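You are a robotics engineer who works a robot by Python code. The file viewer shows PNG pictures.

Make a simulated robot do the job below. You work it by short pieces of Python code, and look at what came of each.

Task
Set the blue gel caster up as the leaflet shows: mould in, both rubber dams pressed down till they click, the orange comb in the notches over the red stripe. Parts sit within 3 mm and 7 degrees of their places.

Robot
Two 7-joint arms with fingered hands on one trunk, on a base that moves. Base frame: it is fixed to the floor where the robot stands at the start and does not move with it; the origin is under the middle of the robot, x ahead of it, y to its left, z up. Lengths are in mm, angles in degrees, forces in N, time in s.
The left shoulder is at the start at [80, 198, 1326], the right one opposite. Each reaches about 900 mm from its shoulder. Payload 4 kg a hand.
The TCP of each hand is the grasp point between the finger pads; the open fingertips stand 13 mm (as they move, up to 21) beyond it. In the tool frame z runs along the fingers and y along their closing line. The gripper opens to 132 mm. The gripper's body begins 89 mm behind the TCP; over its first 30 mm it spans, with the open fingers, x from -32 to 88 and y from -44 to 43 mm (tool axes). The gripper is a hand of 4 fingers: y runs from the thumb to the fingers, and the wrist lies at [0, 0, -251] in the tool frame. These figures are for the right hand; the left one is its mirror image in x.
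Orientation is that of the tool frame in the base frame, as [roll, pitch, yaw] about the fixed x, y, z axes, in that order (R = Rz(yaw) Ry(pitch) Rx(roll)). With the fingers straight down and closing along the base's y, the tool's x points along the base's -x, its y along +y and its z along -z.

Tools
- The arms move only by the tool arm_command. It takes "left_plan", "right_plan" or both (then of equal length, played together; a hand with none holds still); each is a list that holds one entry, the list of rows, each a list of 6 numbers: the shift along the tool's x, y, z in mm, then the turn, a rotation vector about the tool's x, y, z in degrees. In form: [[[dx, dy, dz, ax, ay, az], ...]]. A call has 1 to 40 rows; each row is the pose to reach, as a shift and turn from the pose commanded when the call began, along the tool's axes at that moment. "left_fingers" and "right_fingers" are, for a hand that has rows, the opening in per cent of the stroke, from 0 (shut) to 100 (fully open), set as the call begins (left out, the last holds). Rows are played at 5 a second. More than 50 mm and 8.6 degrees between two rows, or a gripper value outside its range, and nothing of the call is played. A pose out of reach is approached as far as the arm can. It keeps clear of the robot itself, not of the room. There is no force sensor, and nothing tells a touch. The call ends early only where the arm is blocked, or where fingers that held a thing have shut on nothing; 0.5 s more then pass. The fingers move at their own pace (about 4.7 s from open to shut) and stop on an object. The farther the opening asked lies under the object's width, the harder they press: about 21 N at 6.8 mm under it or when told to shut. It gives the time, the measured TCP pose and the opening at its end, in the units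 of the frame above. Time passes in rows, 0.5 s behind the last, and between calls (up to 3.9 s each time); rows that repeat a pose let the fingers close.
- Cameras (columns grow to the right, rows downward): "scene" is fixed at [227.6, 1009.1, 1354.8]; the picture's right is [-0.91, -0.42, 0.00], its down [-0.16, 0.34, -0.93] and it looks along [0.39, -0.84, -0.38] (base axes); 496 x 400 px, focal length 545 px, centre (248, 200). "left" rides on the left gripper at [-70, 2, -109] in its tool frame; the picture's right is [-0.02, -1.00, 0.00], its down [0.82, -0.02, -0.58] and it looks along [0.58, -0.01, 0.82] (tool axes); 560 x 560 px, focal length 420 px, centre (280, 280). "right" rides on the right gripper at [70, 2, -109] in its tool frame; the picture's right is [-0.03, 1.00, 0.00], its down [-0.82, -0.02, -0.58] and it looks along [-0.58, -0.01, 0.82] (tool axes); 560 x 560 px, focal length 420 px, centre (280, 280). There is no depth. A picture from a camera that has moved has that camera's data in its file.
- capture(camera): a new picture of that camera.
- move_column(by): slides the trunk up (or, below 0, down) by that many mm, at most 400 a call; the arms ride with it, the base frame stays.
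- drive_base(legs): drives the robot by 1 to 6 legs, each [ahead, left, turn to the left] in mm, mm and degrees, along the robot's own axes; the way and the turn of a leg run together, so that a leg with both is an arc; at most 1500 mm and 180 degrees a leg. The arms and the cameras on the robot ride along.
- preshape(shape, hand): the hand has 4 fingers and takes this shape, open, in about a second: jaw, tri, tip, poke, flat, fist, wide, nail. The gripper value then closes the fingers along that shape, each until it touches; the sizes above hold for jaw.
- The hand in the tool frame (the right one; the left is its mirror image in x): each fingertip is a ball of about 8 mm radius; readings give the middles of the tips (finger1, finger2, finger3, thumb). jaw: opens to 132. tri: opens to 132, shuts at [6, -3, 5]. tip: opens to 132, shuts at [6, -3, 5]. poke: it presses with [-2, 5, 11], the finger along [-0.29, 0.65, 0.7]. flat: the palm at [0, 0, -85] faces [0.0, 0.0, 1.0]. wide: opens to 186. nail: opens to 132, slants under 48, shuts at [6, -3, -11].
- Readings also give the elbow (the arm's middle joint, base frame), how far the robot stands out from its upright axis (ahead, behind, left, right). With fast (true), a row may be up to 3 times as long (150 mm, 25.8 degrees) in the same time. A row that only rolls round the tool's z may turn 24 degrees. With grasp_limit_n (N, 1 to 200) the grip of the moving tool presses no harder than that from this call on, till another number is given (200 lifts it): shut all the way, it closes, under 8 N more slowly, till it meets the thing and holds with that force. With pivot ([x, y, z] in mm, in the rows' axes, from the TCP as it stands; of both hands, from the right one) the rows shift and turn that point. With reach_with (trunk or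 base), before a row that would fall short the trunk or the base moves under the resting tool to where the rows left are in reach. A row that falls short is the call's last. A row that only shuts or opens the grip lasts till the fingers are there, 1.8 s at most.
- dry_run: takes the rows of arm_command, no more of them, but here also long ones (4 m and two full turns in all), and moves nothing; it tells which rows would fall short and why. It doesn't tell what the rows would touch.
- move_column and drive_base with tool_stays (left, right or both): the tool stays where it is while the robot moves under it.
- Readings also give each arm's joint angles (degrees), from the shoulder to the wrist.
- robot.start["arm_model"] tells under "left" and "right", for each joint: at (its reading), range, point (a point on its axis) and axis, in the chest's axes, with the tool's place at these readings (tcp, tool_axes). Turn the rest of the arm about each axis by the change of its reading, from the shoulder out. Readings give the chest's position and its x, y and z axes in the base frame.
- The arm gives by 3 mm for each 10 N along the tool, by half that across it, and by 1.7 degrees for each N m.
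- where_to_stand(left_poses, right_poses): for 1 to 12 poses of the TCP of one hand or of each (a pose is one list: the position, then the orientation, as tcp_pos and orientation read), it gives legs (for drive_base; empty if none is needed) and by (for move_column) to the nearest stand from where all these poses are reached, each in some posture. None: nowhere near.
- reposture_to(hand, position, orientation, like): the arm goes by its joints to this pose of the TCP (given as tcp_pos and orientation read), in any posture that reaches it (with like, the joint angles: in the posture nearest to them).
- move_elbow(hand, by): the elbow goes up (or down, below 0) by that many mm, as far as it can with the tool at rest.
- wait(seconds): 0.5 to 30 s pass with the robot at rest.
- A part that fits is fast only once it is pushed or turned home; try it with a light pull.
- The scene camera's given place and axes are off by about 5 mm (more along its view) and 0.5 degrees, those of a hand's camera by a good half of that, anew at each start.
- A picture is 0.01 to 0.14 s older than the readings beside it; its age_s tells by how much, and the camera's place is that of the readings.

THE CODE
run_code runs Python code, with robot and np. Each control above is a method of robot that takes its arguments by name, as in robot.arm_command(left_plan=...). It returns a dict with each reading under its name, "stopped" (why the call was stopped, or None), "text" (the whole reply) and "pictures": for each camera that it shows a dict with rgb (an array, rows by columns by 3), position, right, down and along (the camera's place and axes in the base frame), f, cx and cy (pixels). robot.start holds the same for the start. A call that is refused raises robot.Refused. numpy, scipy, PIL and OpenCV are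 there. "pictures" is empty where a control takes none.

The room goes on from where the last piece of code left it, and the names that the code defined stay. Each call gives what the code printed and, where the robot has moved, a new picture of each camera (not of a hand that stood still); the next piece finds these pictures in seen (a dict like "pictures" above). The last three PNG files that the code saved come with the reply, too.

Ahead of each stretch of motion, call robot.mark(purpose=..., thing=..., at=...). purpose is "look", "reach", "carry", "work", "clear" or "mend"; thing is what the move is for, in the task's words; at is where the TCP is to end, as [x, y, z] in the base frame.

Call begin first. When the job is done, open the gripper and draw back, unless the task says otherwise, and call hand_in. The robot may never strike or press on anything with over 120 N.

Request:
begin()

```text
The code runs in /workdir/runs/start0.
t: 0.0
left_tcp_pos: [361.2, 145.4, 986.1]
left_orientation: [-180.0, 0.3, 180.0]
left_gripper_width: 131.9
left_shape: jaw
left_fingertips: [[-17.9, 74.4, 5.6], [17.6, 73.8, 5.2], [18.0, -73.9, 4.5], [-18.2, -74.3, 4.9]]
left_joint angles: [-10.6, -55.3, 95.1, 78.4, 105.8, 163.9, -153.7]
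left_elbow: [77.4, 196.7, 1129.5]
right_tcp_pos: [354.9, -159.4, 984.4]
right_orientation: [180.0, 0.1, 180.0]
right_gripper_width: 132.0
right_shape: jaw
right_fingertips: [[18.1, 74.0, 4.9], [-18.0, 73.7, 4.9], [-18.6, -74.2, 5.5], [18.5, -74.3, 5.4]]
right_joint angles: [-8.1, -57.5, 95.1, 80.6, 105.8, 163.9, 23.9]
right_elbow: [68.4, -198.7, 1126.9]
trunk travel left (down, up): [-736.0, 104.0]
robot x, y, heading: [1.0, 0.9, -0.1]
stands out: [454.0, 275.0, 285.0, 277.0]
chest position: [0.6, -1.0, 1326.6]
chest axes: [[1.0, 0.0, -0.0008], [0.0, 1.0, 0.0], [0.0008, 0.0, 1.0]]
at 0 s; pictures: scene, right, left
```

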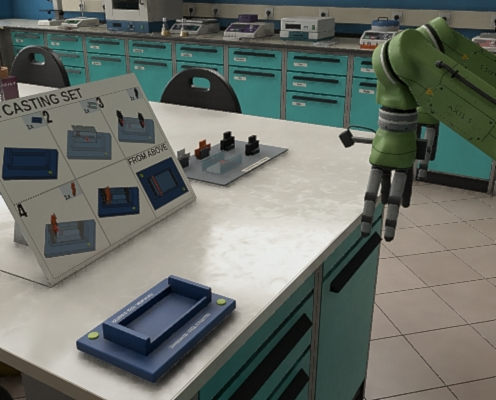

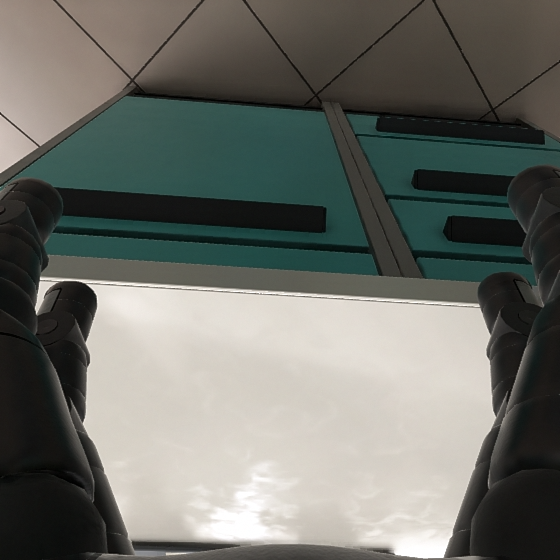

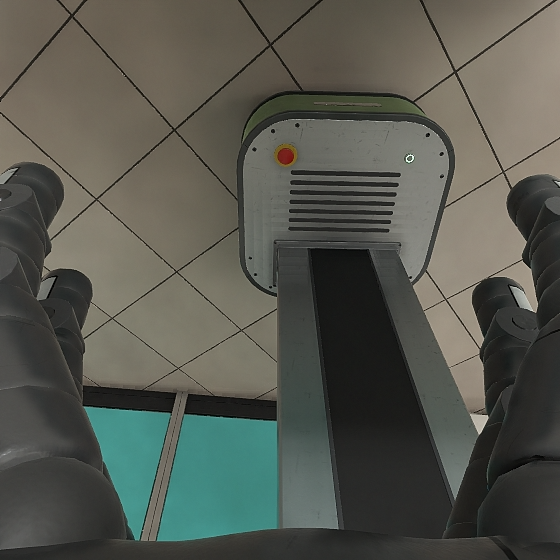

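```python
from PIL import Image
import cv2
s=robot.start
print(s.keys())
for k,v in s['pictures'].items():
    print(k,{a:(b if a!='rgb' else b.shape) for a,b in v.items()})
print(s['arm_model'])
im=s['pictures']['scene']['rgb']
def zoom(im,box,f,name):
    x0,y0,x1,y1=box
    c=cv2.resize(im[y0:y1,x0:x1],None,fx=f,fy=f,interpolation=cv2.INTER_CUBIC)
    Image.fromarray(c).save(name)
zoom(im,(0,60,210,295),5,'a.png')
zoom(im,(165,115,300,195),8,'b.png')
zoom(im,(65,265,250,390),6,'c.png')
```

```text
dict_keys(['stopped', 'text', 't', 'left_tcp_pos', 'left_orientation', 'left_gripper_width', 'left_shape', 'left_fingertips', 'left_joint angles', 'left_elbow', 'right_tcp_pos', 'right_orientation', 'right_gripper_width', 'right_shape', 'right_fingertips', 'right_joint angles', 'right_elbow', 'trunk travel left (down, up)', 'robot x, y, heading', 'stands out', 'chest position', 'chest axes', 'pictures', 'arm_model'])
scene {'position': array([ 227.6, 1009.1, 1354.8]), 'right': array([-0.9075, -0.4202,  0.    ]), 'down': array([-0.1583,  0.3419, -0.9263]), 'along': array([ 0.3892, -0.8406, -0.3767]), 'f': 545.2, 'cx': 248.0, 'cy': 200.0, 'age_s': 0.075, 'rgb': (400, 496, 3)}
right {'position': array([ 284.9, -157. , 1094.7]), 'right': array([2.640e-02, 9.997e-01, 8.000e-04]), 'down': array([ 0.8139, -0.022 ,  0.5807]), 'along': array([ 0.5805, -0.0148, -0.8142]), 'f': 419.8, 'cx': 280.0, 'cy': 280.0, 'age_s': 0.037, 'rgb': (560, 560, 3)}
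left {'position': array([ 429.2,  147.1, 1095.2]), 'right': array([ 0.0243, -0.9997,  0.0011]), 'down': array([-0.8188, -0.0193,  0.5739]), 'along': array([-0.5736, -0.0149, -0.819 ]), 'f': 419.8, 'cx': 280.0, 'cy': 280.0, 'age_s': 0.024, 'rgb': (560, 560, 3)}
{'left': {'at': [-10.55, -55.26, 95.11, 78.41, 105.8, 163.86, -153.66], 'range': [[-107.0, 107.0], [-66.0, 124.0], [-26.0, 95.0], [2.0, 147.0], [-164.0, 164.0], [-164.0, 164.0], [-172.0, 172.0]], 'point': [[78.9, 197.6, 100.2], [78.9, 197.6, 0.2], [-56.6, 222.8, -95.6], [76.4, 198.1, -201.3], [177.7, 179.2, -186.8], [357.3, 145.7, -88.4], [357.6, 145.7, -158.4]], 'axis': [[-0.0008, 0.0, 1.0], [-0.1832, -0.9831, -0.0001], [-0.1832, -0.9831, -0.0001], [-0.1832, -0.9831, -0.0001], [-0.8655, 0.1613, -0.4743], [-0.7782, 0.3848, 0.4963], [-0.0047, 0.0004, 1.0]], 'slides': [False, False, False, False, False, False, False], 'tcp': [358.5, 145.6, -339.7], 'tool_axes': [[-1.0, 0.0005, -0.0047], [0.0005, 1.0, -0.0004], [0.0047, -0.0004, -1.0]]}, 'right': {'at': [-8.11, -57.47, 95.11, 80.61, 105.83, 163.86, 23.95], 'range': [[-107.0, 107.0], [-66.0, 124.0], [-26.0, 95.0], [2.0, 147.0], [-164.0, 164.0], [-164.0, 164.0], [-172.0, 172.0]], 'point': [[78.9, -197.5, 100.3], [78.9, -197.5, 0.2], [-61.2, -217.5, -90.2], [68.7, -199.0, -201.1], [170.7, -184.4, -186.5], [351.6, -158.7, -88.2], [351.9, -158.6, -158.2]], 'axis': [[0.0008, 0.0, -1.0], [0.1411, -0.99, 0.0001], [0.1411, -0.99, 0.0001], [0.1411, -0.99, 0.0001], [0.8717, 0.1243, 0.474], [0.7936, 0.3516, -0.4966], [0.0043, 0.0006, -1.0]], 'slides': [False, False, False, False, False, False, False], 'tcp': [352.7, -158.5, -339.5], 'tool_axes': [[-1.0, 0.0002, -0.0043], [0.0002, 1.0, 0.0006], [0.0043, 0.0006, -1.0]]}}
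at 0 s; pictures: a.png, b.png, c.png
```

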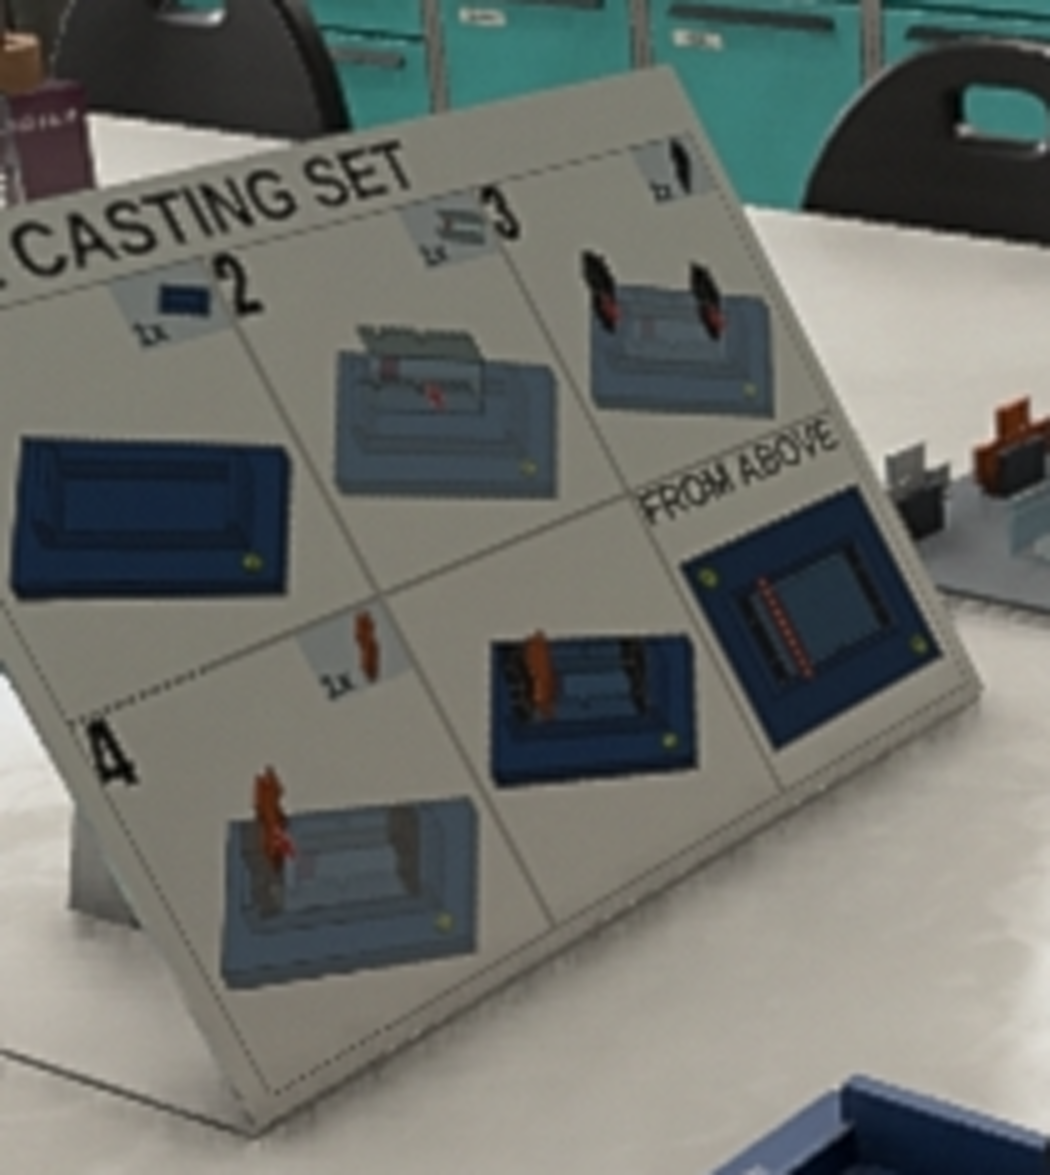

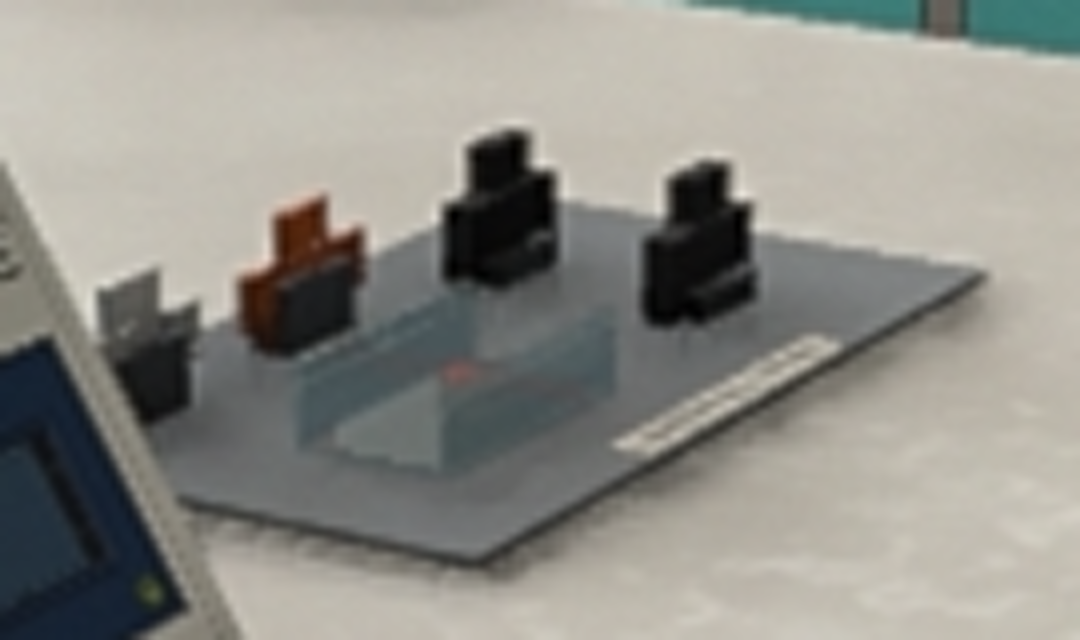

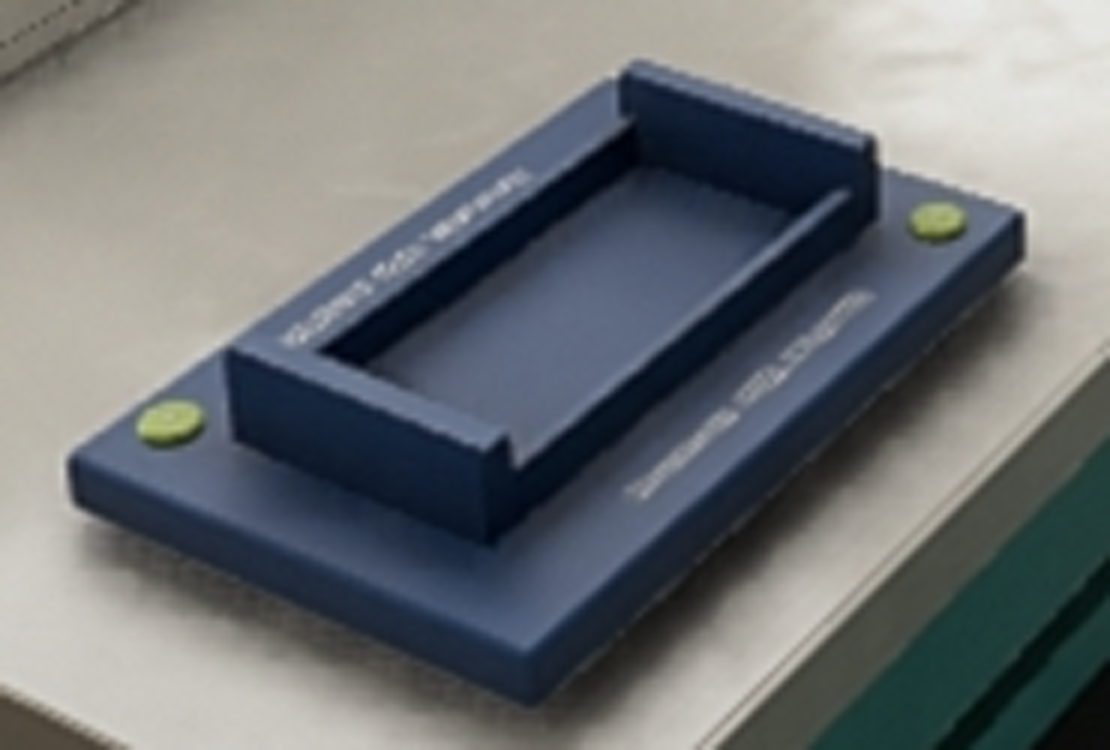

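```python
from scipy.spatial.transform import Rotation as Rot
P0=s['pictures']
def ray(p,u,v):
    d=p['along']+p['right']*(u-p['cx'])/p['f']+p['down']*(v-p['cy'])/p['f']
    return np.array(p['position'],float),d/np.linalg.norm(d)
def hit(p,u,v,z):
    o,d=ray(p,u,v); return o+d*(z-o[2])/d[2]
def proj(p,X):
    X=np.array(X,float)-p['position']
    return np.stack([p['cx']+p['f']*(X@p['right'])/(X@p['along']),p['cy']+p['f']*(X@p['down'])/(X@p['along'])],-1)
def tri(obs):
    A=np.zeros((3,3));b=np.zeros(3)
    for p,u,v in obs:
        o,d=ray(p,u,v);M=np.eye(3)-np.outer(d,d);A+=M;b+=M@o
    X=np.linalg.solve(A,b)
    return X,[np.round(proj(p,X)-[u,v],1) for p,u,v in obs]
# several stills of the scene to lower the grain
ims=[robot.capture(camera='scene')['pictures']['scene']['rgb'].astype(float) for i in range(8)]
sc=np.mean(ims,0).astype(np.uint8)
print(np.std(ims,0).mean())
zoom(sc,(0,0,496,400),2.4,'a.png')
zoom(P0['right']['rgb'],(0,200,560,560),2,'b.png')
```

```text
0.6903813306934117
at 0 s; pictures: a.png, b.png
```

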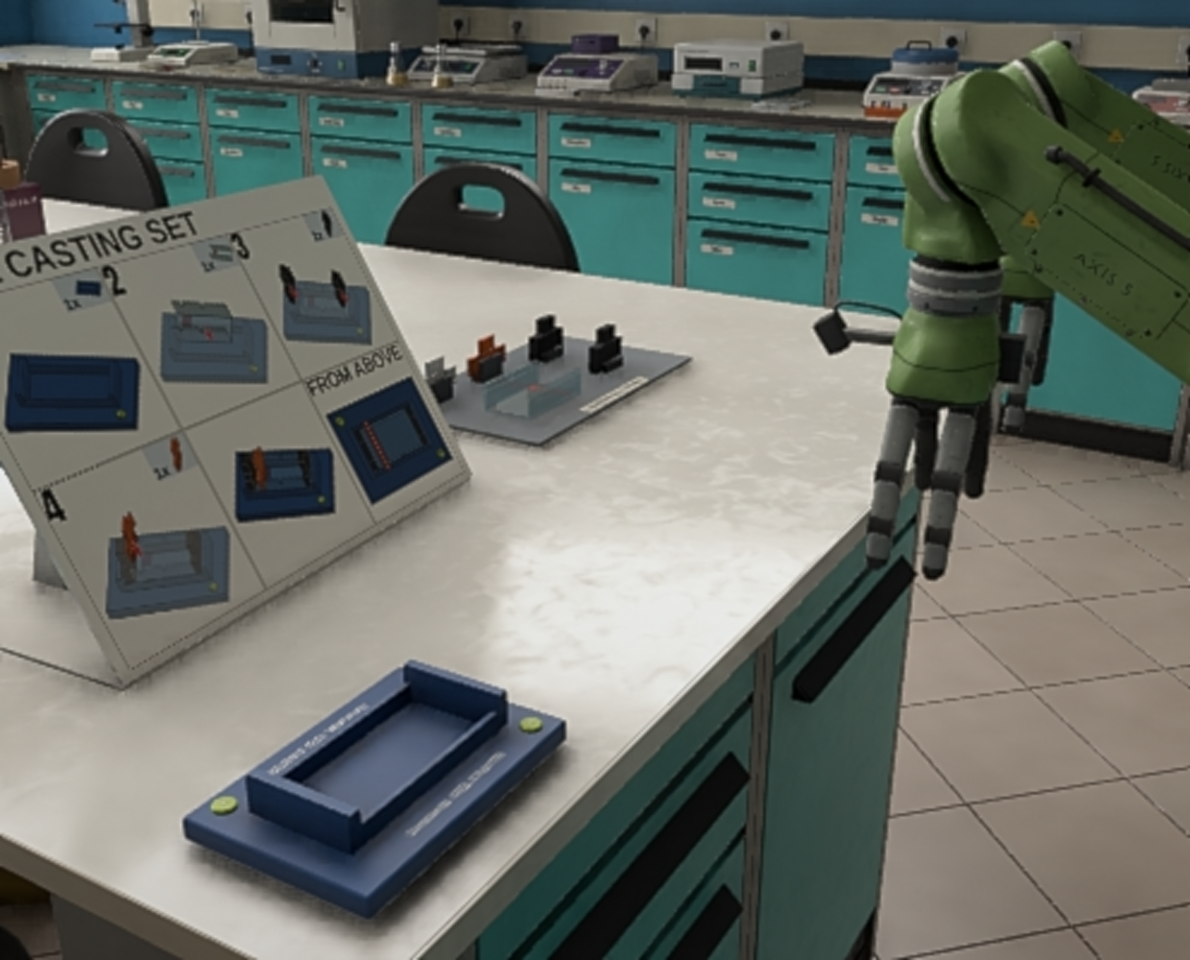

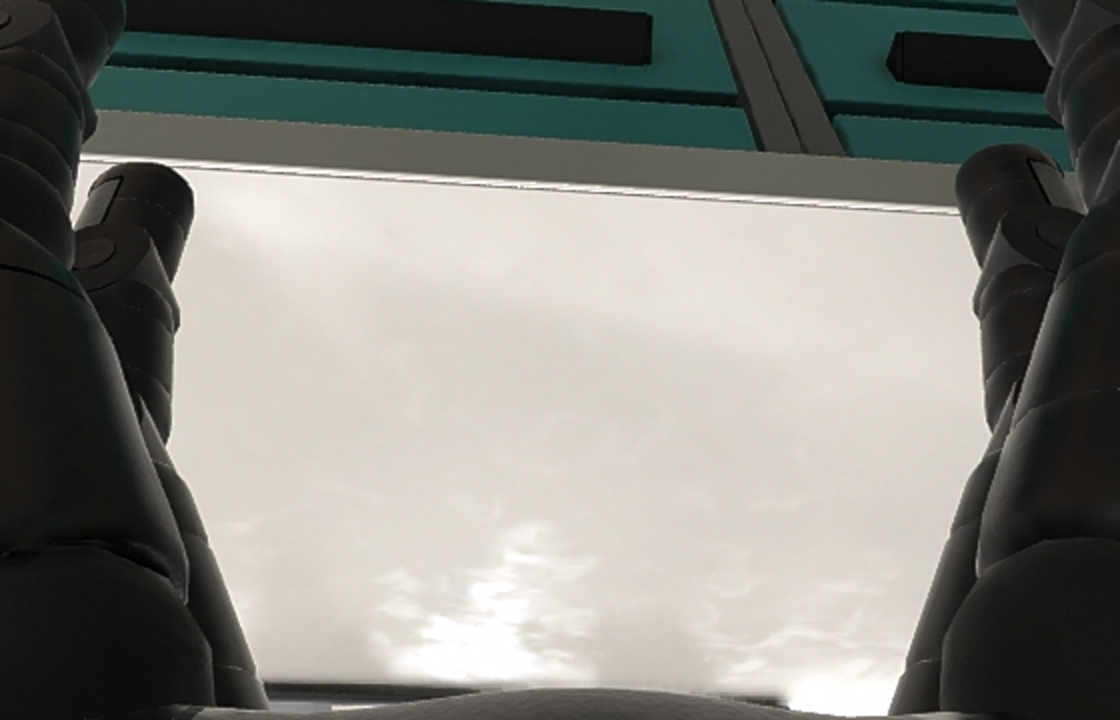

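```python
S=P0['scene'];Rr=P0['right']
for z in [750,800,830,850,870,900]:
    print(z,[np.round(hit(Rr,*uv,z)[:2]) for uv in [(100,284),(475,305)]],[np.round(hit(S,u/2.4,v/2.4,z)[:2]) for u,v in [(420,958),(865,515)]])
print(tri([(Rr,326,220),(S,802/2.4,693/2.4)]))
print(tri([(Rr,448,229),(S,742/2.4,768/2.4)]))
```

```text
750 [array([ 531., -346.]), array([569.,  41.])] [array([611., 451.]), array([ 526., -374.])]
800 [array([ 495., -319.]), array([527.,  13.])] [array([579., 497.]), array([ 501., -260.])]
830 [array([ 474., -302.]), array([503.,  -5.])] [array([560., 525.]), array([ 486., -191.])]
850 [array([ 459., -291.]), array([486., -16.])] [array([547., 544.]), array([ 476., -145.])]
870 [array([ 445., -280.]), array([470., -28.])] [array([535., 562.]), array([ 467., -100.])]
900 [array([ 424., -264.]), array([445., -45.])] [array([516., 590.]), array([452., -31.])]
(array([ 514.23532913, -109.6093567 ,  660.28747778]), [array([-0.2,  2.4]), array([1. , 0.7])])
(array([529.37787494,  34.76193225, 657.93694609]), [array([-0.1,  1. ]), array([0.5, 0.3])])
at 0 s; pictures: none, as the robot has not moved
```

```python
for z in [750,780,800,820,840,860]:
    print(z,[np.round(hit(Rr,*uv,z)[:2]) for uv in [(135,542),(390,549)]],[np.round(hit(S,u/2.4,v/2.4,z)[:2]) for u,v in [(540,445),(692,360)]])
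    print('   caster',[np.round(hit(S,65+u/6,265+v/6,z+20)[:2]) for u,v in [(70,460),(530,655),(1025,215),(615,75)]],'leaf',[np.round(hit(S,u/2.4,v/2.4,z)[:2]) for u,v in [(122,686),(471,476)]])
```

```text
750 [array([1108., -442.]), array([1150.,   25.])] [array([ 970., -421.]), array([ 925., -863.])]
   caster [array([827., 422.]), array([659., 437.]), array([633., 190.]), array([804., 169.])] leaf [array([1029.,  274.]), array([ 997., -288.])]
780 [array([1036., -417.]), array([1075.,    9.])] [array([ 933., -350.]), array([ 891., -770.])]
   caster [array([797., 452.]), array([637., 466.]), array([612., 232.]), array([774., 212.])] leaf [array([989., 311.]), array([ 959., -224.])]
800 [array([ 989., -401.]), array([1024.,   -2.])] [array([ 908., -303.]), array([ 868., -708.])]
   caster [array([776., 472.]), array([622., 486.]), array([599., 260.]), array([754., 241.])] leaf [array([963., 335.]), array([ 934., -181.])]
820 [array([ 941., -384.]), array([974., -12.])] [array([ 884., -255.]), array([ 845., -646.])]
   caster [array([756., 492.]), array([607., 505.]), array([585., 288.]), array([735., 270.])] leaf [array([936., 359.]), array([ 908., -138.])]
840 [array([ 893., -368.]), array([924., -23.])] [array([ 859., -208.]), array([ 822., -584.])]
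   caster [array([735., 512.]), array([593., 525.]), array([571., 316.]), array([715., 299.])] leaf [array([910., 384.]), array([883., -95.])]
860 [array([ 845., -351.]), array([874., -33.])] [array([ 835., -161.]), array([ 798., -522.])]
   caster [array([715., 533.]), array([578., 544.]), array([557., 344.]), array([695., 327.])] leaf [array([883., 408.]), array([857., -52.])]
at 0 s; pictures: none, as the robot has not moved
```

```python
zt=888
L0=P0['left']
def b8(u,v,z): return np.round(hit(S,165+u/8,115+v/8,z))
print('mat',b8(478,560,zt+3),b8(988,268,zt+3),b8(560,200,zt+3),b8(180,495,zt+3))
print('mould',b8(298,448,zt+3),b8(443,474,zt+3),b8(617,385,zt+3))
print('dam1',b8(655,325,zt+3),b8(757,300,zt+3),'dam2',b8(455,285,zt+3),b8(560,262,zt+3))
print('comb',b8(275,355,zt+3),b8(357,322,zt+3),'grey',b8(150,425,zt+3),b8(192,402,zt+3))
print('caster',[np.round(hit(S,65+u/6,265+v/6,zt+20)[:2]) for u,v in [(70,460),(530,655),(1025,215),(615,75)]],'leaf',[np.round(hit(S,u/2.4,v/2.4,zt)[:2]) for u,v in [(122,686),(471,476)]])
print('table right end',np.round(hit(S,360/2.4,243/2.4,zt)),np.round(hit(S,890/2.4,315/2.4,zt)),'left end',np.round(hit(S,0,832/2.4,zt)))
print('cab floor',[np.round(hit(Rr,u,v,0)) for u,v in [(135,86),(320,96),(520,120)]])
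print('base floor',[np.round(hit(L0,u,v,30)) for u,v in [(345,92),(250,115),(420,105)]])
for z in (250,300,350): print('base top',[np.round(hit(L0,u,v,z)) for u,v in [(345,113),(238,170),(455,170),(255,125),(438,127),(255,290)]])
def rpy(R): return list(np.round(Rot.from_matrix(R).as_euler('xyz',degrees=True),2))
def RofO(o): return Rot.from_euler('xyz',o,degrees=True).as_matrix()
def down(yaw): return Rot.from_euler('z',yaw,degrees=True).as_matrix()@np.diag([-1.,1,-1])
```

```text
mat [798. -90. 891.] [ 768. -441.  891.] [ 951. -456.  891.] [ 910. -102.  891.]
mould [ 899. -157.  891.] [ 844. -155.  891.] [ 833. -260.  891.]
dam1 [ 849. -326.  891.] [ 829. -369.  891.] dam2 [ 936. -340.  891.] [ 914. -382.  891.]
comb [ 954. -240.  891.] [ 947. -285.  891.] grey [ 954. -157.  891.] [ 954. -184.  891.]
caster [array([686., 561.]), array([557., 572.]), array([538., 383.]), array([668., 368.])] leaf [array([846., 442.]), array([822.,   8.])]
table right end [1526. -839.  888.] [ 595. -748.  888.] left end [794. 593. 888.]
cab floor [array([ 482., -511.,    0.]), array([517., -65.,   0.]), array([587., 441.,   0.])]
base floor [array([228., -12.,  30.]), array([171., 212.,  30.]), array([ 203., -196.,   30.])]
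base top [array([232.,  16., 250.]), array([114., 226., 250.]), array([ 125., -225.,  250.]), array([206., 190., 250.]), array([ 210., -169.,  250.]), array([-195.,  193.,  250.])]
base top [array([244.,  24., 300.]), array([133., 221., 300.]), array([ 143., -203.,  300.]), array([219., 187., 300.]), array([ 223., -150.,  300.]), array([-158.,  191.,  300.])]
base top [array([255.,  32., 350.]), array([151., 216., 350.]), array([ 161., -181.,  350.]), array([232., 185., 350.]), array([ 236., -131.,  350.]), array([-121.,  188.,  350.])]
at 0 s; pictures: none, as the robot has not moved
```

```python
from scipy.optimize import least_squares
AM=s['arm_model']['right']
def fk(q,pts=False):
    T=np.eye(4);P=[]
    for i in range(7):
        a=np.array(AM['axis'][i]);a/=np.linalg.norm(a);p=np.array(AM['point'][i])
        P.append(T[:3,:3]@p+T[:3,3])
        R=Rot.from_rotvec(a*np.radians(q[i]-AM['at'][i])).as_matrix()
        M=np.eye(4);M[:3,:3]=R;M[:3,3]=p-R@p;T=T@M
    X=T[:3,:3]@AM['tcp']+T[:3,3];R=T[:3,:3]@np.array(AM['tool_axes']).T
    return (X,R,np.array(P)) if pts else (X,R)
rng=np.array(AM['range'])
for q3,q4 in [(0,2),(10,10),(20,20),(30,30),(0,30),(40,40)]:
    X,R,P=fk([0,0,q3,q4,0,0,0],True);print(q3,q4,np.linalg.norm(P[5]-P[1]).round(),np.round(P[1:6]-P[1]).tolist())
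def ik(X,R,base,q0=None):
    bx,by,h,cz=base;Rb=Rot.from_euler('z',h,degrees=True).as_matrix()
    Xl=Rb.T@(np.array(X)-[bx,by,cz]);Rl=Rb.T@R
    if q0 is None:q0=[0,30,40,40,120,120,0]
    def f(q):
        x,r=fk(q);return np.r_[x-Xl,200*Rot.from_matrix(Rl.T@r).as_rotvec(),0.01*(q[2]-q[3])]
    r=least_squares(f,q0,bounds=(rng[:,0],rng[:,1]));return np.round(r.x),np.linalg.norm(r.fun[:6]).round(1)
poses=[([866,-210,915],-96),([925,-361,935],-110),([950,-262,935],-96),([620,530,950],-6),([613,470,940],84)]
print(robot.where_to_stand(right_poses=[list(map(float,p+rpy(down(y)))) for p,y in poses])['text'])
print(robot.where_to_stand(right_poses=[list(map(float,p+rpy(down(y)))) for p,y in poses[:3]])['text'])
for p,y in poses: print(p,ik(p,down(y),(200,-50,68,1230)))
# leaflet rectified
src=np.float32([[75/5,60+722/5],[830/5,60+412/5],[965/5,60+678/5],[275/5,60+1093/5]])
dst=np.float32([[20,500],[1220,500],[1220,900],[20,900]])
Image.fromarray(cv2.warpPerspective(sc,cv2.getPerspectiveTransform(src-0.4,dst),(1260,930),flags=cv2.INTER_CUBIC)).save('a.png')
```

```text
0 2 642.0 [[0.0, 0.0, 0.0], [0.0, -0.0, -168.0], [36.0, -0.0, -336.0], [4.0, 0.0, -435.0], [11.0, 0.0, -642.0]]
10 10 641.0 [[0.0, 0.0, 0.0], [0.0, -0.0, -168.0], [65.0, -0.0, -327.0], [65.0, 0.0, -431.0], [136.0, 0.0, -626.0]]
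20 20 627.0 [[0.0, 0.0, 0.0], [0.0, -0.0, -168.0], [92.0, -0.0, -313.0], [127.0, 0.0, -411.0], [260.0, 0.0, -570.0]]
30 30 600.0 [[0.0, 0.0, 0.0], [0.0, -0.0, -168.0], [115.0, -0.0, -295.0], [182.0, 0.0, -375.0], [362.0, 0.0, -479.0]]
0 30 638.0 [[0.0, 0.0, 0.0], [0.0, -0.0, -168.0], [36.0, -0.0, -336.0], [54.0, 0.0, -438.0], [158.0, 0.0, -618.0]]
40 40 562.0 [[0.0, 0.0, 0.0], [0.0, -0.0, -168.0], [136.0, -0.0, -273.0], [226.0, 0.0, -326.0], [430.0, 0.0, -361.0]]
legs: None
by: None
legs: [[225.0, -75.0, 0.0], [0.0, 0.0, 30.0]]
by: -100.0
[866, -210, 915] (array([  71.,   -4.,   95.,    2.,  127.,   97., -172.]), np.float64(170.8))
[925, -361, 935] (array([  88.,    7.,   88.,    2.,  135.,   86., -172.]), np.float64(161.1))
[950, -262, 935] (array([  77.,   -1.,   95.,    2.,  133.,   84., -172.]), np.float64(170.2))
[620, 530, 950] (array([ -2.,  58.,  24.,  24., 130., 134., 116.]), np.float64(0.0))
[613, 470, 940] (array([ -1.,  35.,  41.,  41., 111., 158.,   6.]), np.float64(0.0))
at 0 s; pictures: scene, a.png
```

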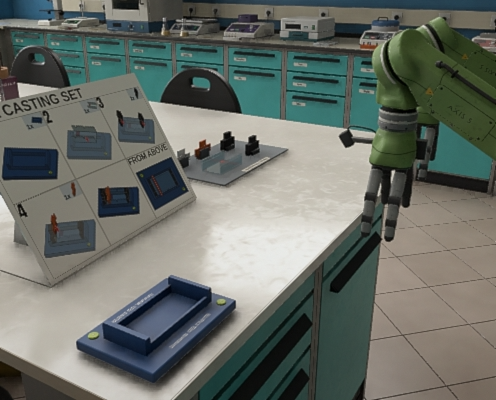

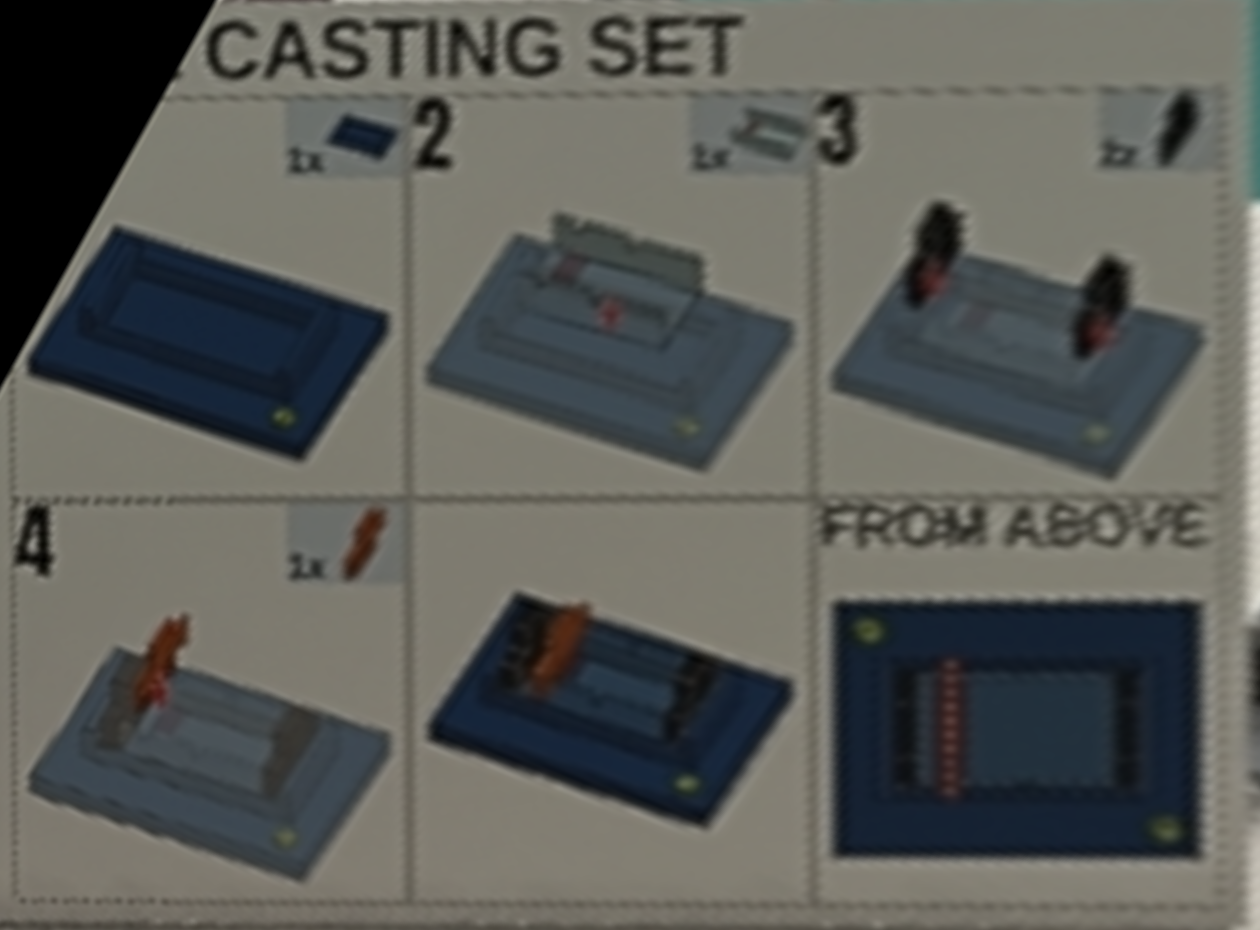

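```python
from PIL import ImageDraw
def overlay(p,im,box,f,name,pts=(),lines=(),gain=1.0,gamma=1.0,grid=0):
    x0,y0,x1,y1=box
    c=cv2.resize(im[y0:y1,x0:x1],None,fx=f,fy=f,interpolation=cv2.INTER_CUBIC)
    c=np.clip(255*(c*gain/255.)**gamma,0,255).astype(np.uint8)
    I=Image.fromarray(c);D=ImageDraw.Draw(I)
    T=lambda X:tuple((proj(p,X)-[x0,y0])*f)
    for X in pts:
        u,v=T(X);D.line([u-5,v,u+5,v],fill=(255,0,0));D.line([u,v-5,u,v+5],fill=(255,0,0))
    for l in lines:
        D.line([T(l[0]),T(l[1])],fill=l[2] if len(l)>2 else (0,255,0))
    if grid:
        for u in range(-(-x0//grid)*grid,x1,grid): D.line([(u-x0)*f,0,(u-x0)*f,8],fill=(255,255,0));D.text(((u-x0)*f+2,8),str(u),fill=(255,255,0))
        for v in range(-(-y0//grid)*grid,y1,grid): D.line([0,(v-y0)*f,8,(v-y0)*f],fill=(255,255,0));D.text((10,(v-y0)*f-4),str(v),fill=(255,255,0))
    I.save(name)
def tips(r,h='right'): return np.array(r[h+'_tcp_pos'])+np.array(r[h+'_fingertips'])@RofO(r[h+'_orientation']).T
overlay(S,sc,(335,110,455,250),8,'a.png',pts=list(tips(s,'left'))+list(tips(s)),gamma=.7)
overlay(Rr,Rr['rgb'],(120,525,440,560),4,'b.png',grid=20)
overlay(Rr,Rr['rgb'],(0,0,560,560),2,'c.png',pts=tips(s),gamma=.6)
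```

```text
at 0 s; pictures: a.png, b.png, c.png
```

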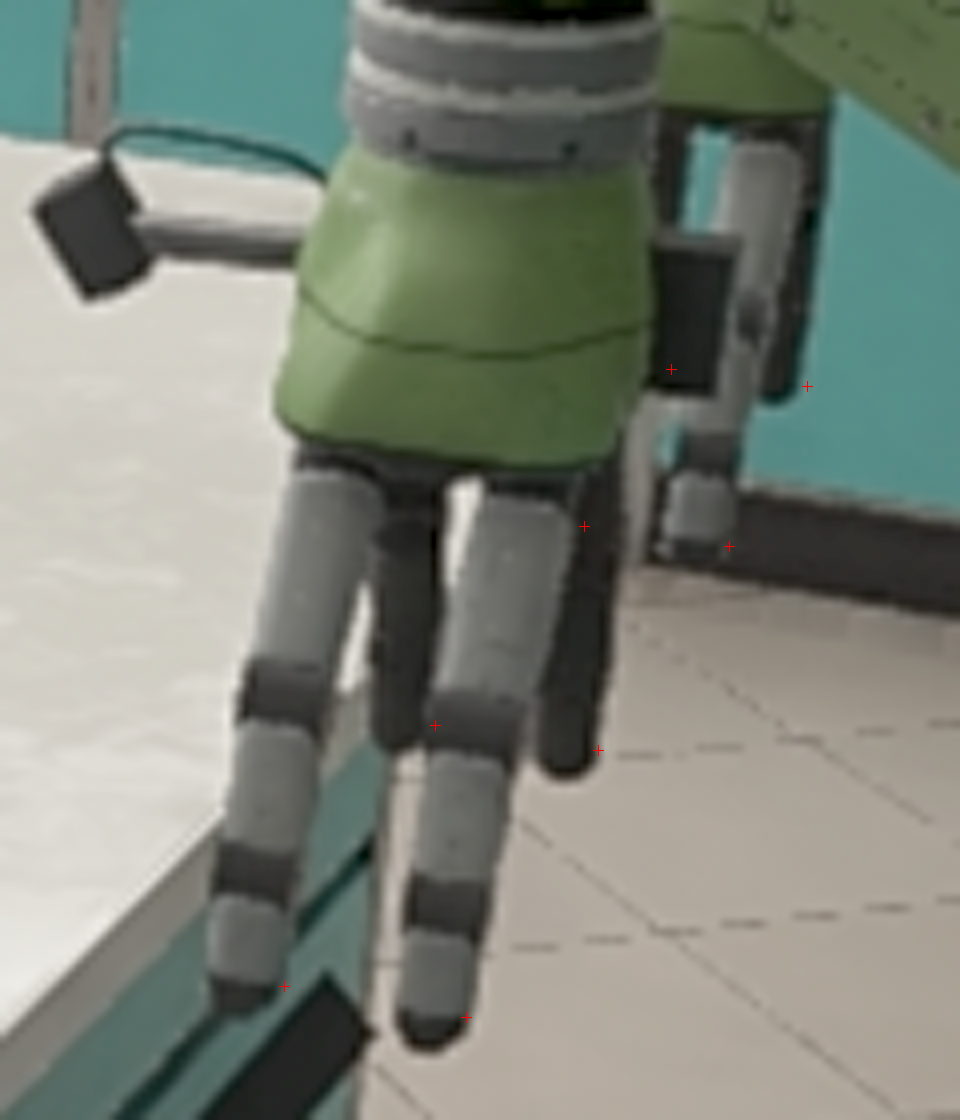

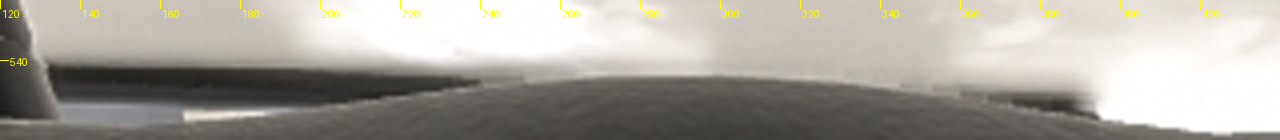

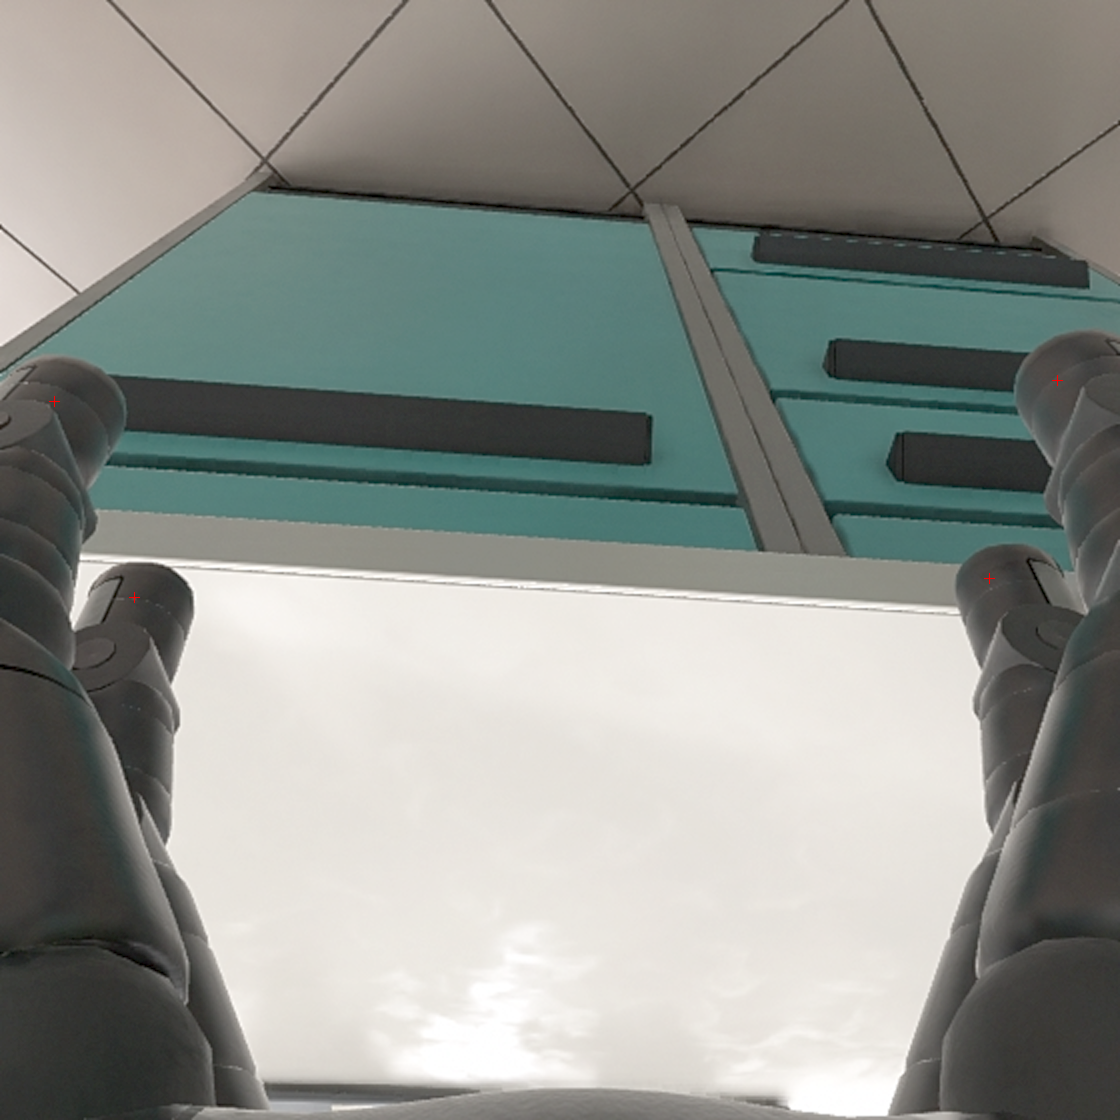

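```python
S=dict(P0['scene']);S['cx']=248-4.3
print(tri([(Rr,166,553),(S,165+845/8,115+345/8)]))
print(tri([(Rr,395,556),(S,165+478/8,115+560/8)]))
print(tri([(Rr,326,220),(S,802/2.4,693/2.4)]))
for zt in (880,895):
    print(zt,'mould',b8(298,448,zt+3),b8(443,474,zt+3),b8(617,385,zt+3))
    print('dam1',b8(655,325,zt+3),b8(757,300,zt+3),'dam2',b8(455,285,zt+3),b8(560,262,zt+3))
    print('comb',b8(275,355,zt+3),b8(357,322,zt+3))
    print('caster',[np.round(hit(S,65+u/6,265+v/6,zt+20)[:2]) for u,v in [(70,460),(530,655),(1025,215),(615,75)]])
X0=np.array(s['right_tcp_pos']);R0=RofO(s['right_orientation'])
def row(X0,R0,X,R): return list(map(float,np.r_[R0.T@(np.array(X)-X0),Rot.from_matrix(R0.T@R).as_rotvec(degrees=True)]))
for d in (590,610,625,635):
    r=robot.dry_run(right_plan=[[row(X0,R0,[500,-198,1100],down(-30)),row(X0,R0,[79+d,-198,1070],down(-70))]]);print(d,r['text'])
```

```text
(array([ 746.73837072, -282.81317376,  910.88563672]), [array([ 0.2, -1. ]), array([-0. , -0.3])])
(array([767.49557367, -51.84970763, 908.84832676]), [array([-0.1, -0.1]), array([-0. , -0.1])])
(array([ 507.3950013 , -110.06563929,  664.678573  ]), [array([ 0. , -1.1]), array([-0.4, -0.4])])
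880 mould [ 900. -182.  883.] [ 845. -179.  883.] [ 832. -287.  883.]
dam1 [ 849. -355.  883.] [ 828. -398.  883.] dam2 [ 936. -368.  883.] [ 914. -411.  883.]
comb [ 956. -267.  883.] [ 948. -313.  883.]
caster [array([689., 550.]), array([558., 562.]), array([537., 369.]), array([669., 353.])]
895 mould [ 879. -144.  898.] [ 825. -142.  898.] [ 813. -245.  898.]
dam1 [ 829. -311.  898.] [ 809. -353.  898.] dam2 [ 914. -324.  898.] [ 892. -366.  898.]
comb [ 932. -226.  898.] [ 925. -271.  898.]
caster [array([674., 565.]), array([547., 576.]), array([527., 390.]), array([655., 375.])]
590 right hand would fall short: row 1, 2 (row 1: joint 3, 6 at its end (1 is at the shoulder); short by 188.0 mm and 30.0 degrees; another posture of the arm reaches the last pose; with reach_with the robot looks for a place from which the rows are in reach)
right fingertips at the last pose, as now bent (base frame): [[731.0, -155.0, 1068.0], [743.0, -189.0, 1068.0], [604.0, -239.0, 1068.0], [592.0, -206.0, 1068.0]]
610 right hand would fall short: row 1, 2 (row 1: joint 3, 6 at its end (1 is at the shoulder); short by 188.0 mm and 30.0 degrees; another posture of the arm reaches the last pose; with reach_with the robot looks for a place from which the rows are in reach)
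right fingertips at the last pose, as now bent (base frame): [[751.0, -155.0, 1068.0], [763.0, -189.0, 1068.0], [624.0, -239.0, 1068.0], [612.0, -206.0, 1068.0]]
625 right hand would fall short: row 1, 2 (row 1: joint 3, 6 at its end (1 is at the shoulder); short by 188.0 mm and 30.0 degrees; another posture of the arm reaches the last pose; with reach_with the robot looks for a place from which the rows are in reach)
right fingertips at the last pose, as now bent (base frame): [[766.0, -155.0, 1068.0], [778.0, -189.0, 1068.0], [639.0, -239.0, 1068.0], [627.0, -206.0, 1068.0]]
635 right hand would fall short: row 1, 2 (row 1: joint 3, 6 at its end (1 is at the shoulder); short by 188.0 mm and 30.0 degrees; another posture of the arm reaches the last pose; with reach_with the robot looks for a place from which the rows are in reach)
right fingertips at the last pose, as now bent (base frame): [[776.0, -155.0, 1068.0], [788.0, -189.0, 1068.0], [649.0, -239.0, 1068.0], [637.0, -206.0, 1068.0]]
at 0 s; pictures: scene
```

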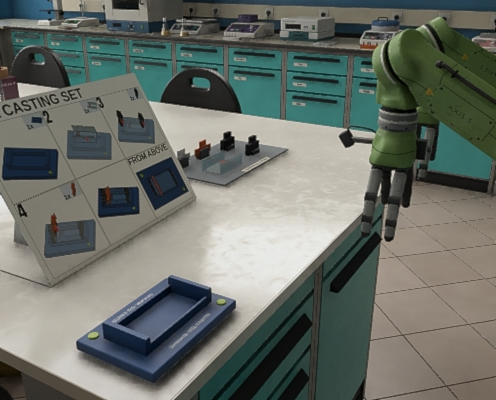

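```python
zt=905
print(zt,'mould',b8(298,448,zt+3),b8(443,474,zt+3),b8(617,385,zt+3))
print('dam1',b8(655,325,zt+3),b8(757,300,zt+3),'dam2',b8(455,285,zt+3),b8(560,262,zt+3))
print('comb',b8(275,355,zt+3),b8(357,322,zt+3))
print('caster',[np.round(hit(S,65+u/6,265+v/6,zt+20)[:2]) for u,v in [(70,460),(530,655),(1025,215),(615,75)]],'leaf',[np.round(hit(S,u/2.4,v/2.4,zt)[:2]) for u,v in [(122,686),(471,476)]])
for d in (590,610,625,635):
    r=robot.dry_run(right_plan=[[row(X0,R0,[480,-198,985],down(-30)),row(X0,R0,[79+d,-198,1070],down(-70))]]);print(d,r['text'])
for p in ([400,-165,985],[450,-170,1000],[500,-170,1020],[500,-170,1050],[550,-170,1080],[600,-170,1100]):
    r=robot.dry_run(right_plan=[[row(X0,R0,p,down(0))]]);print(p,r['text'].split('\n')[0])
print(r.keys())
```

```text
905 mould [ 864. -119.  908.] [ 812. -116.  908.] [ 800. -218.  908.]
dam1 [ 816. -282.  908.] [ 796. -323.  908.] dam2 [ 899. -295.  908.] [ 878. -336.  908.]
comb [ 917. -199.  908.] [ 910. -243.  908.]
caster [array([663., 575.]), array([540., 586.]), array([520., 404.]), array([645., 389.])] leaf [array([818., 460.]), array([791.,  41.])]
590 every row is in reach
right fingertips at the last pose, as now bent (base frame): [[731.0, -155.0, 1068.0], [743.0, -189.0, 1068.0], [604.0, -239.0, 1068.0], [592.0, -206.0, 1068.0]]
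610 every row is in reach
right fingertips at the last pose, as now bent (base frame): [[751.0, -155.0, 1068.0], [763.0, -189.0, 1068.0], [624.0, -239.0, 1068.0], [612.0, -206.0, 1068.0]]
625 every row is in reach
right fingertips at the last pose, as now bent (base frame): [[766.0, -155.0, 1068.0], [778.0, -189.0, 1068.0], [639.0, -239.0, 1068.0], [627.0, -206.0, 1068.0]]
635 every row is in reach
right fingertips at the last pose, as now bent (base frame): [[776.0, -155.0, 1068.0], [788.0, -189.0, 1068.0], [649.0, -239.0, 1068.0], [637.0, -206.0, 1068.0]]
[400, -165, 985] every row is in reach
[450, -170, 1000] right hand would fall short: row 1 (row 1: joint 3, 6 at its end (1 is at the shoulder); short by 73.0 mm and 0.0 degrees; another posture of the arm reaches the last pose; with reach_with the robot looks for a place from which the rows are in reach)
[500, -170, 1020] right hand would fall short: row 1 (row 1: joint 3, 6 at its end (1 is at the shoulder); short by 138.0 mm and 0.0 degrees; another posture of the arm reaches the last pose; with reach_with the robot looks for a place from which the rows are in reach)
[500, -170, 1050] right hand would fall short: row 1 (row 1: joint 3, 6 at its end (1 is at the shoulder); short by 151.0 mm and 0.0 degrees; the last pose is in reach with the trunk moved by 50.0 mm; with reach_with the robot looks for a place from which the rows are in reach)
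[550, -170, 1080] right hand would fall short: row 1 (row 1: joint 3, 6 at its end (1 is at the shoulder); short by 213.0 mm and 0.0 degrees; another posture of the arm reaches the last pose; with reach_with the robot looks for a place from which the rows are in reach)
[600, -170, 1100] right hand would fall short: row 1 (row 1: joint 3, 6 at its end (1 is at the shoulder); short by 267.0 mm and 0.0 degrees; another posture of the arm reaches the last pose; with reach_with the robot looks for a place from which the rows are in reach)
dict_keys(['stopped', 'text', 'right hand would fall short', 'right fingertips at the last pose, as now bent (base frame)', 'pictures'])
at 0 s; pictures: scene
```

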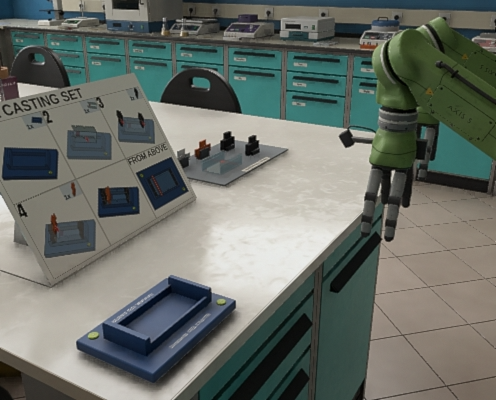

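```python
def Rz(a): return Rot.from_euler('z',a,degrees=True).as_matrix()
def emu(p,yaw,b=(180,12,62)): return row(X0,R0,Rz(-b[2])@(np.array(p)-[b[0],b[1],0]),down(yaw-b[2]))
seq=[([600,300,990],30),([740,150,995],-30),([800,-60,995],-96),([832,-168,930],-96),([832,-168,1000],-96),([889,-315,1000],-115),([889,-315,945],-115),([806,-302,945],-115)]
print(robot.dry_run(right_plan=[[emu(*a) for a in seq]])['text'])
seq=[([600,300,990],30),([700,100,995],-30),([800,-60,995],-96),([913,-221,945],-96),([913,-221,1010],-96),([740,-40,1000],-60),([700,150,1000],-40),([598,545,1010],-6),([598,545,960],-6),([593,488,950],-96)]
print(robot.dry_run(right_plan=[[emu(*a) for a in seq]])['text'])
print('leaf top',[np.round(hit(S,321/2.4,175/2.4,z)) for z in (1100,1130,1160,1190)])
```

```text
every row is in reach
right fingertips at the last pose, as now bent (base frame): [[37.0, -772.0, 941.0], [1.0, -774.0, 941.0], [-7.0, -626.0, 941.0], [29.0, -624.0, 941.0]]
right hand would fall short: row 2, 3, 4, 5, 6, 7, 8, 10 (row 2: joint 3, 6 at its end (1 is at the shoulder); short by 106.0 mm and 29.0 degrees; another posture of the arm reaches the last pose; with reach_with the robot looks for a place from which the rows are in reach)
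right fingertips at the last pose, as now bent (base frame): [[657.0, -202.0, 948.0], [624.0, -216.0, 948.0], [568.0, -78.0, 948.0], [602.0, -65.0, 948.0]]
leaf top [array([1193., -315., 1100.]), array([1079., -159., 1130.]), array([ 966.,   -3., 1160.]), array([ 852.,  153., 1190.])]
at 0 s; pictures: scene
```

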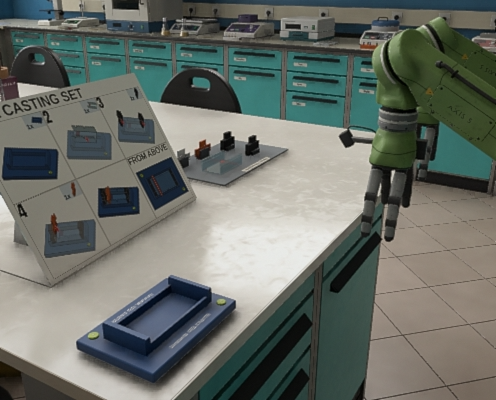

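```python
robot.mark(purpose='reach',thing='mould',at=[487,251,1024])
r=robot.move_column(by=40)
r=robot.drive_base(legs=[[168.6,-86.6,62]])
print(r['text'])
```

```text
t: 4.8
left_tcp_pos: [219.8, 400.8, 1025.0]
left_orientation: [-180.0, 0.1, -117.7]
left_gripper_width: 131.9
left_shape: jaw
left_fingertips: [[-17.9, 74.4, 5.6], [17.6, 73.8, 5.2], [18.0, -73.9, 4.5], [-18.2, -74.3, 4.9]]
left_joint angles: [-10.6, -55.8, 96.3, 77.8, 105.8, 163.9, -153.7]
left_elbow: [40.6, 172.1, 1167.4]
right_tcp_pos: [487.3, 254.3, 1025.7]
right_orientation: [-180.0, 0.1, -117.6]
right_gripper_width: 132.0
right_shape: jaw
right_fingertips: [[18.1, 74.0, 4.9], [-18.0, 73.7, 4.9], [-18.6, -74.2, 5.5], [18.5, -74.3, 5.4]]
right_joint angles: [-8.1, -58.0, 96.2, 80.0, 105.7, 164.0, 23.8]
right_elbow: [392.9, -16.1, 1167.5]
trunk travel left (down, up): [-773.0, 67.0]
robot x, y, heading: [183.4, 12.7, 62.4]
stands out: [455.0, 275.0, 285.0, 277.0]
chest position: [184.0, 15.8, 1364.5]
chest axes: [[0.4624, 0.8867, -0.0012], [-0.8867, 0.4624, 0.0002], [0.0007, 0.001, 1.0]]
at 5 s; pictures: scene, right, left
```

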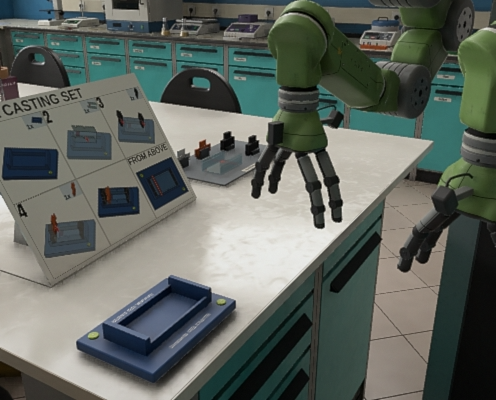

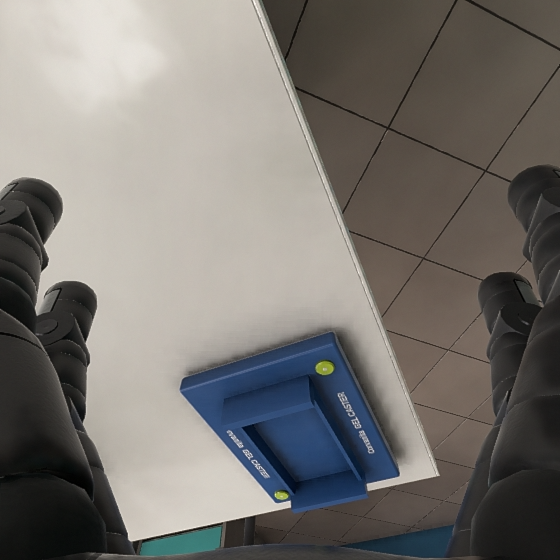

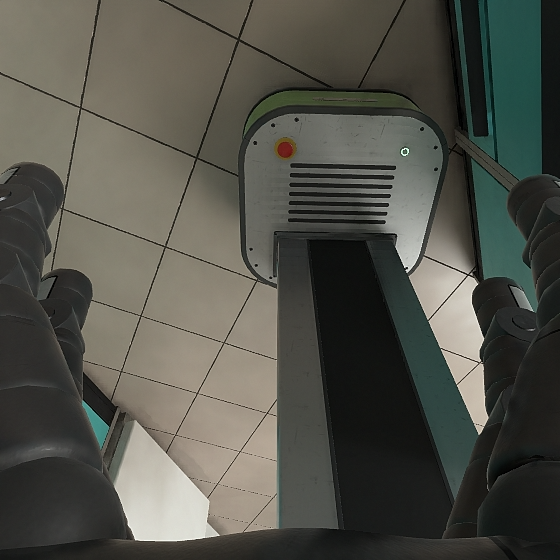

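```python
V={}
def snap(name,r,n=4):
    ps=[robot.capture(camera='right')['pictures']['right'] for i in range(n)]
    p=dict(ps[-1]);p['rgb']=np.mean([q['rgb'].astype(float) for q in ps],0).round().astype(np.uint8)
    p['X']=np.array(r['right_tcp_pos']);p['R']=RofO(r['right_orientation']);p['r']=r
    p['scene']=np.mean([robot.capture(camera='scene')['pictures']['scene']['rgb'].astype(float) for i in range(n)],0).round().astype(np.uint8)
    V[name]=p;return p
p=snap('A',r)
print({k:v for k,v in p.items() if k in('position','right','down','along')})
for q,rr in ((Rr,s),(p,r)):
    R=RofO(rr['right_orientation']);print(R.T@(q['position']-rr['right_tcp_pos']),R.T@q['right'],R.T@q['down'],R.T@q['along'])
overlay(p,p['rgb'],(170,320,410,530),5,'a.png',gamma=.6,grid=20)
overlay(S,p['scene'],(65,265,250,390),6,'b.png',gamma=.6,grid=20)
overlay(S,p['scene'],(235,130,355,240),8,'c.png',pts=tips(r),gamma=.7)
```

```text
{'position': array([ 453.3,  194.7, 1135.1]), 'right': array([-8.751e-01,  4.840e-01,  3.000e-04]), 'down': array([0.3947, 0.7132, 0.5792]), 'along': array([ 0.2801,  0.507 , -0.8152])}
[  69.80738367    2.4        -110.42200499] [-2.64013561e-02  9.99700000e-01 -7.53922113e-04] [-0.81491227 -0.022      -0.57927859] [-0.57907807 -0.0148      0.81521192]
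[  68.37875516    2.518478   -109.51951019] [-2.34926598e-02  9.99752033e-01 -2.58997989e-04] [-0.81591299 -0.01936182 -0.57777684] [-0.57765076 -0.01333453  0.81620943]
at 5 s; pictures: a.png, b.png, c.png
```

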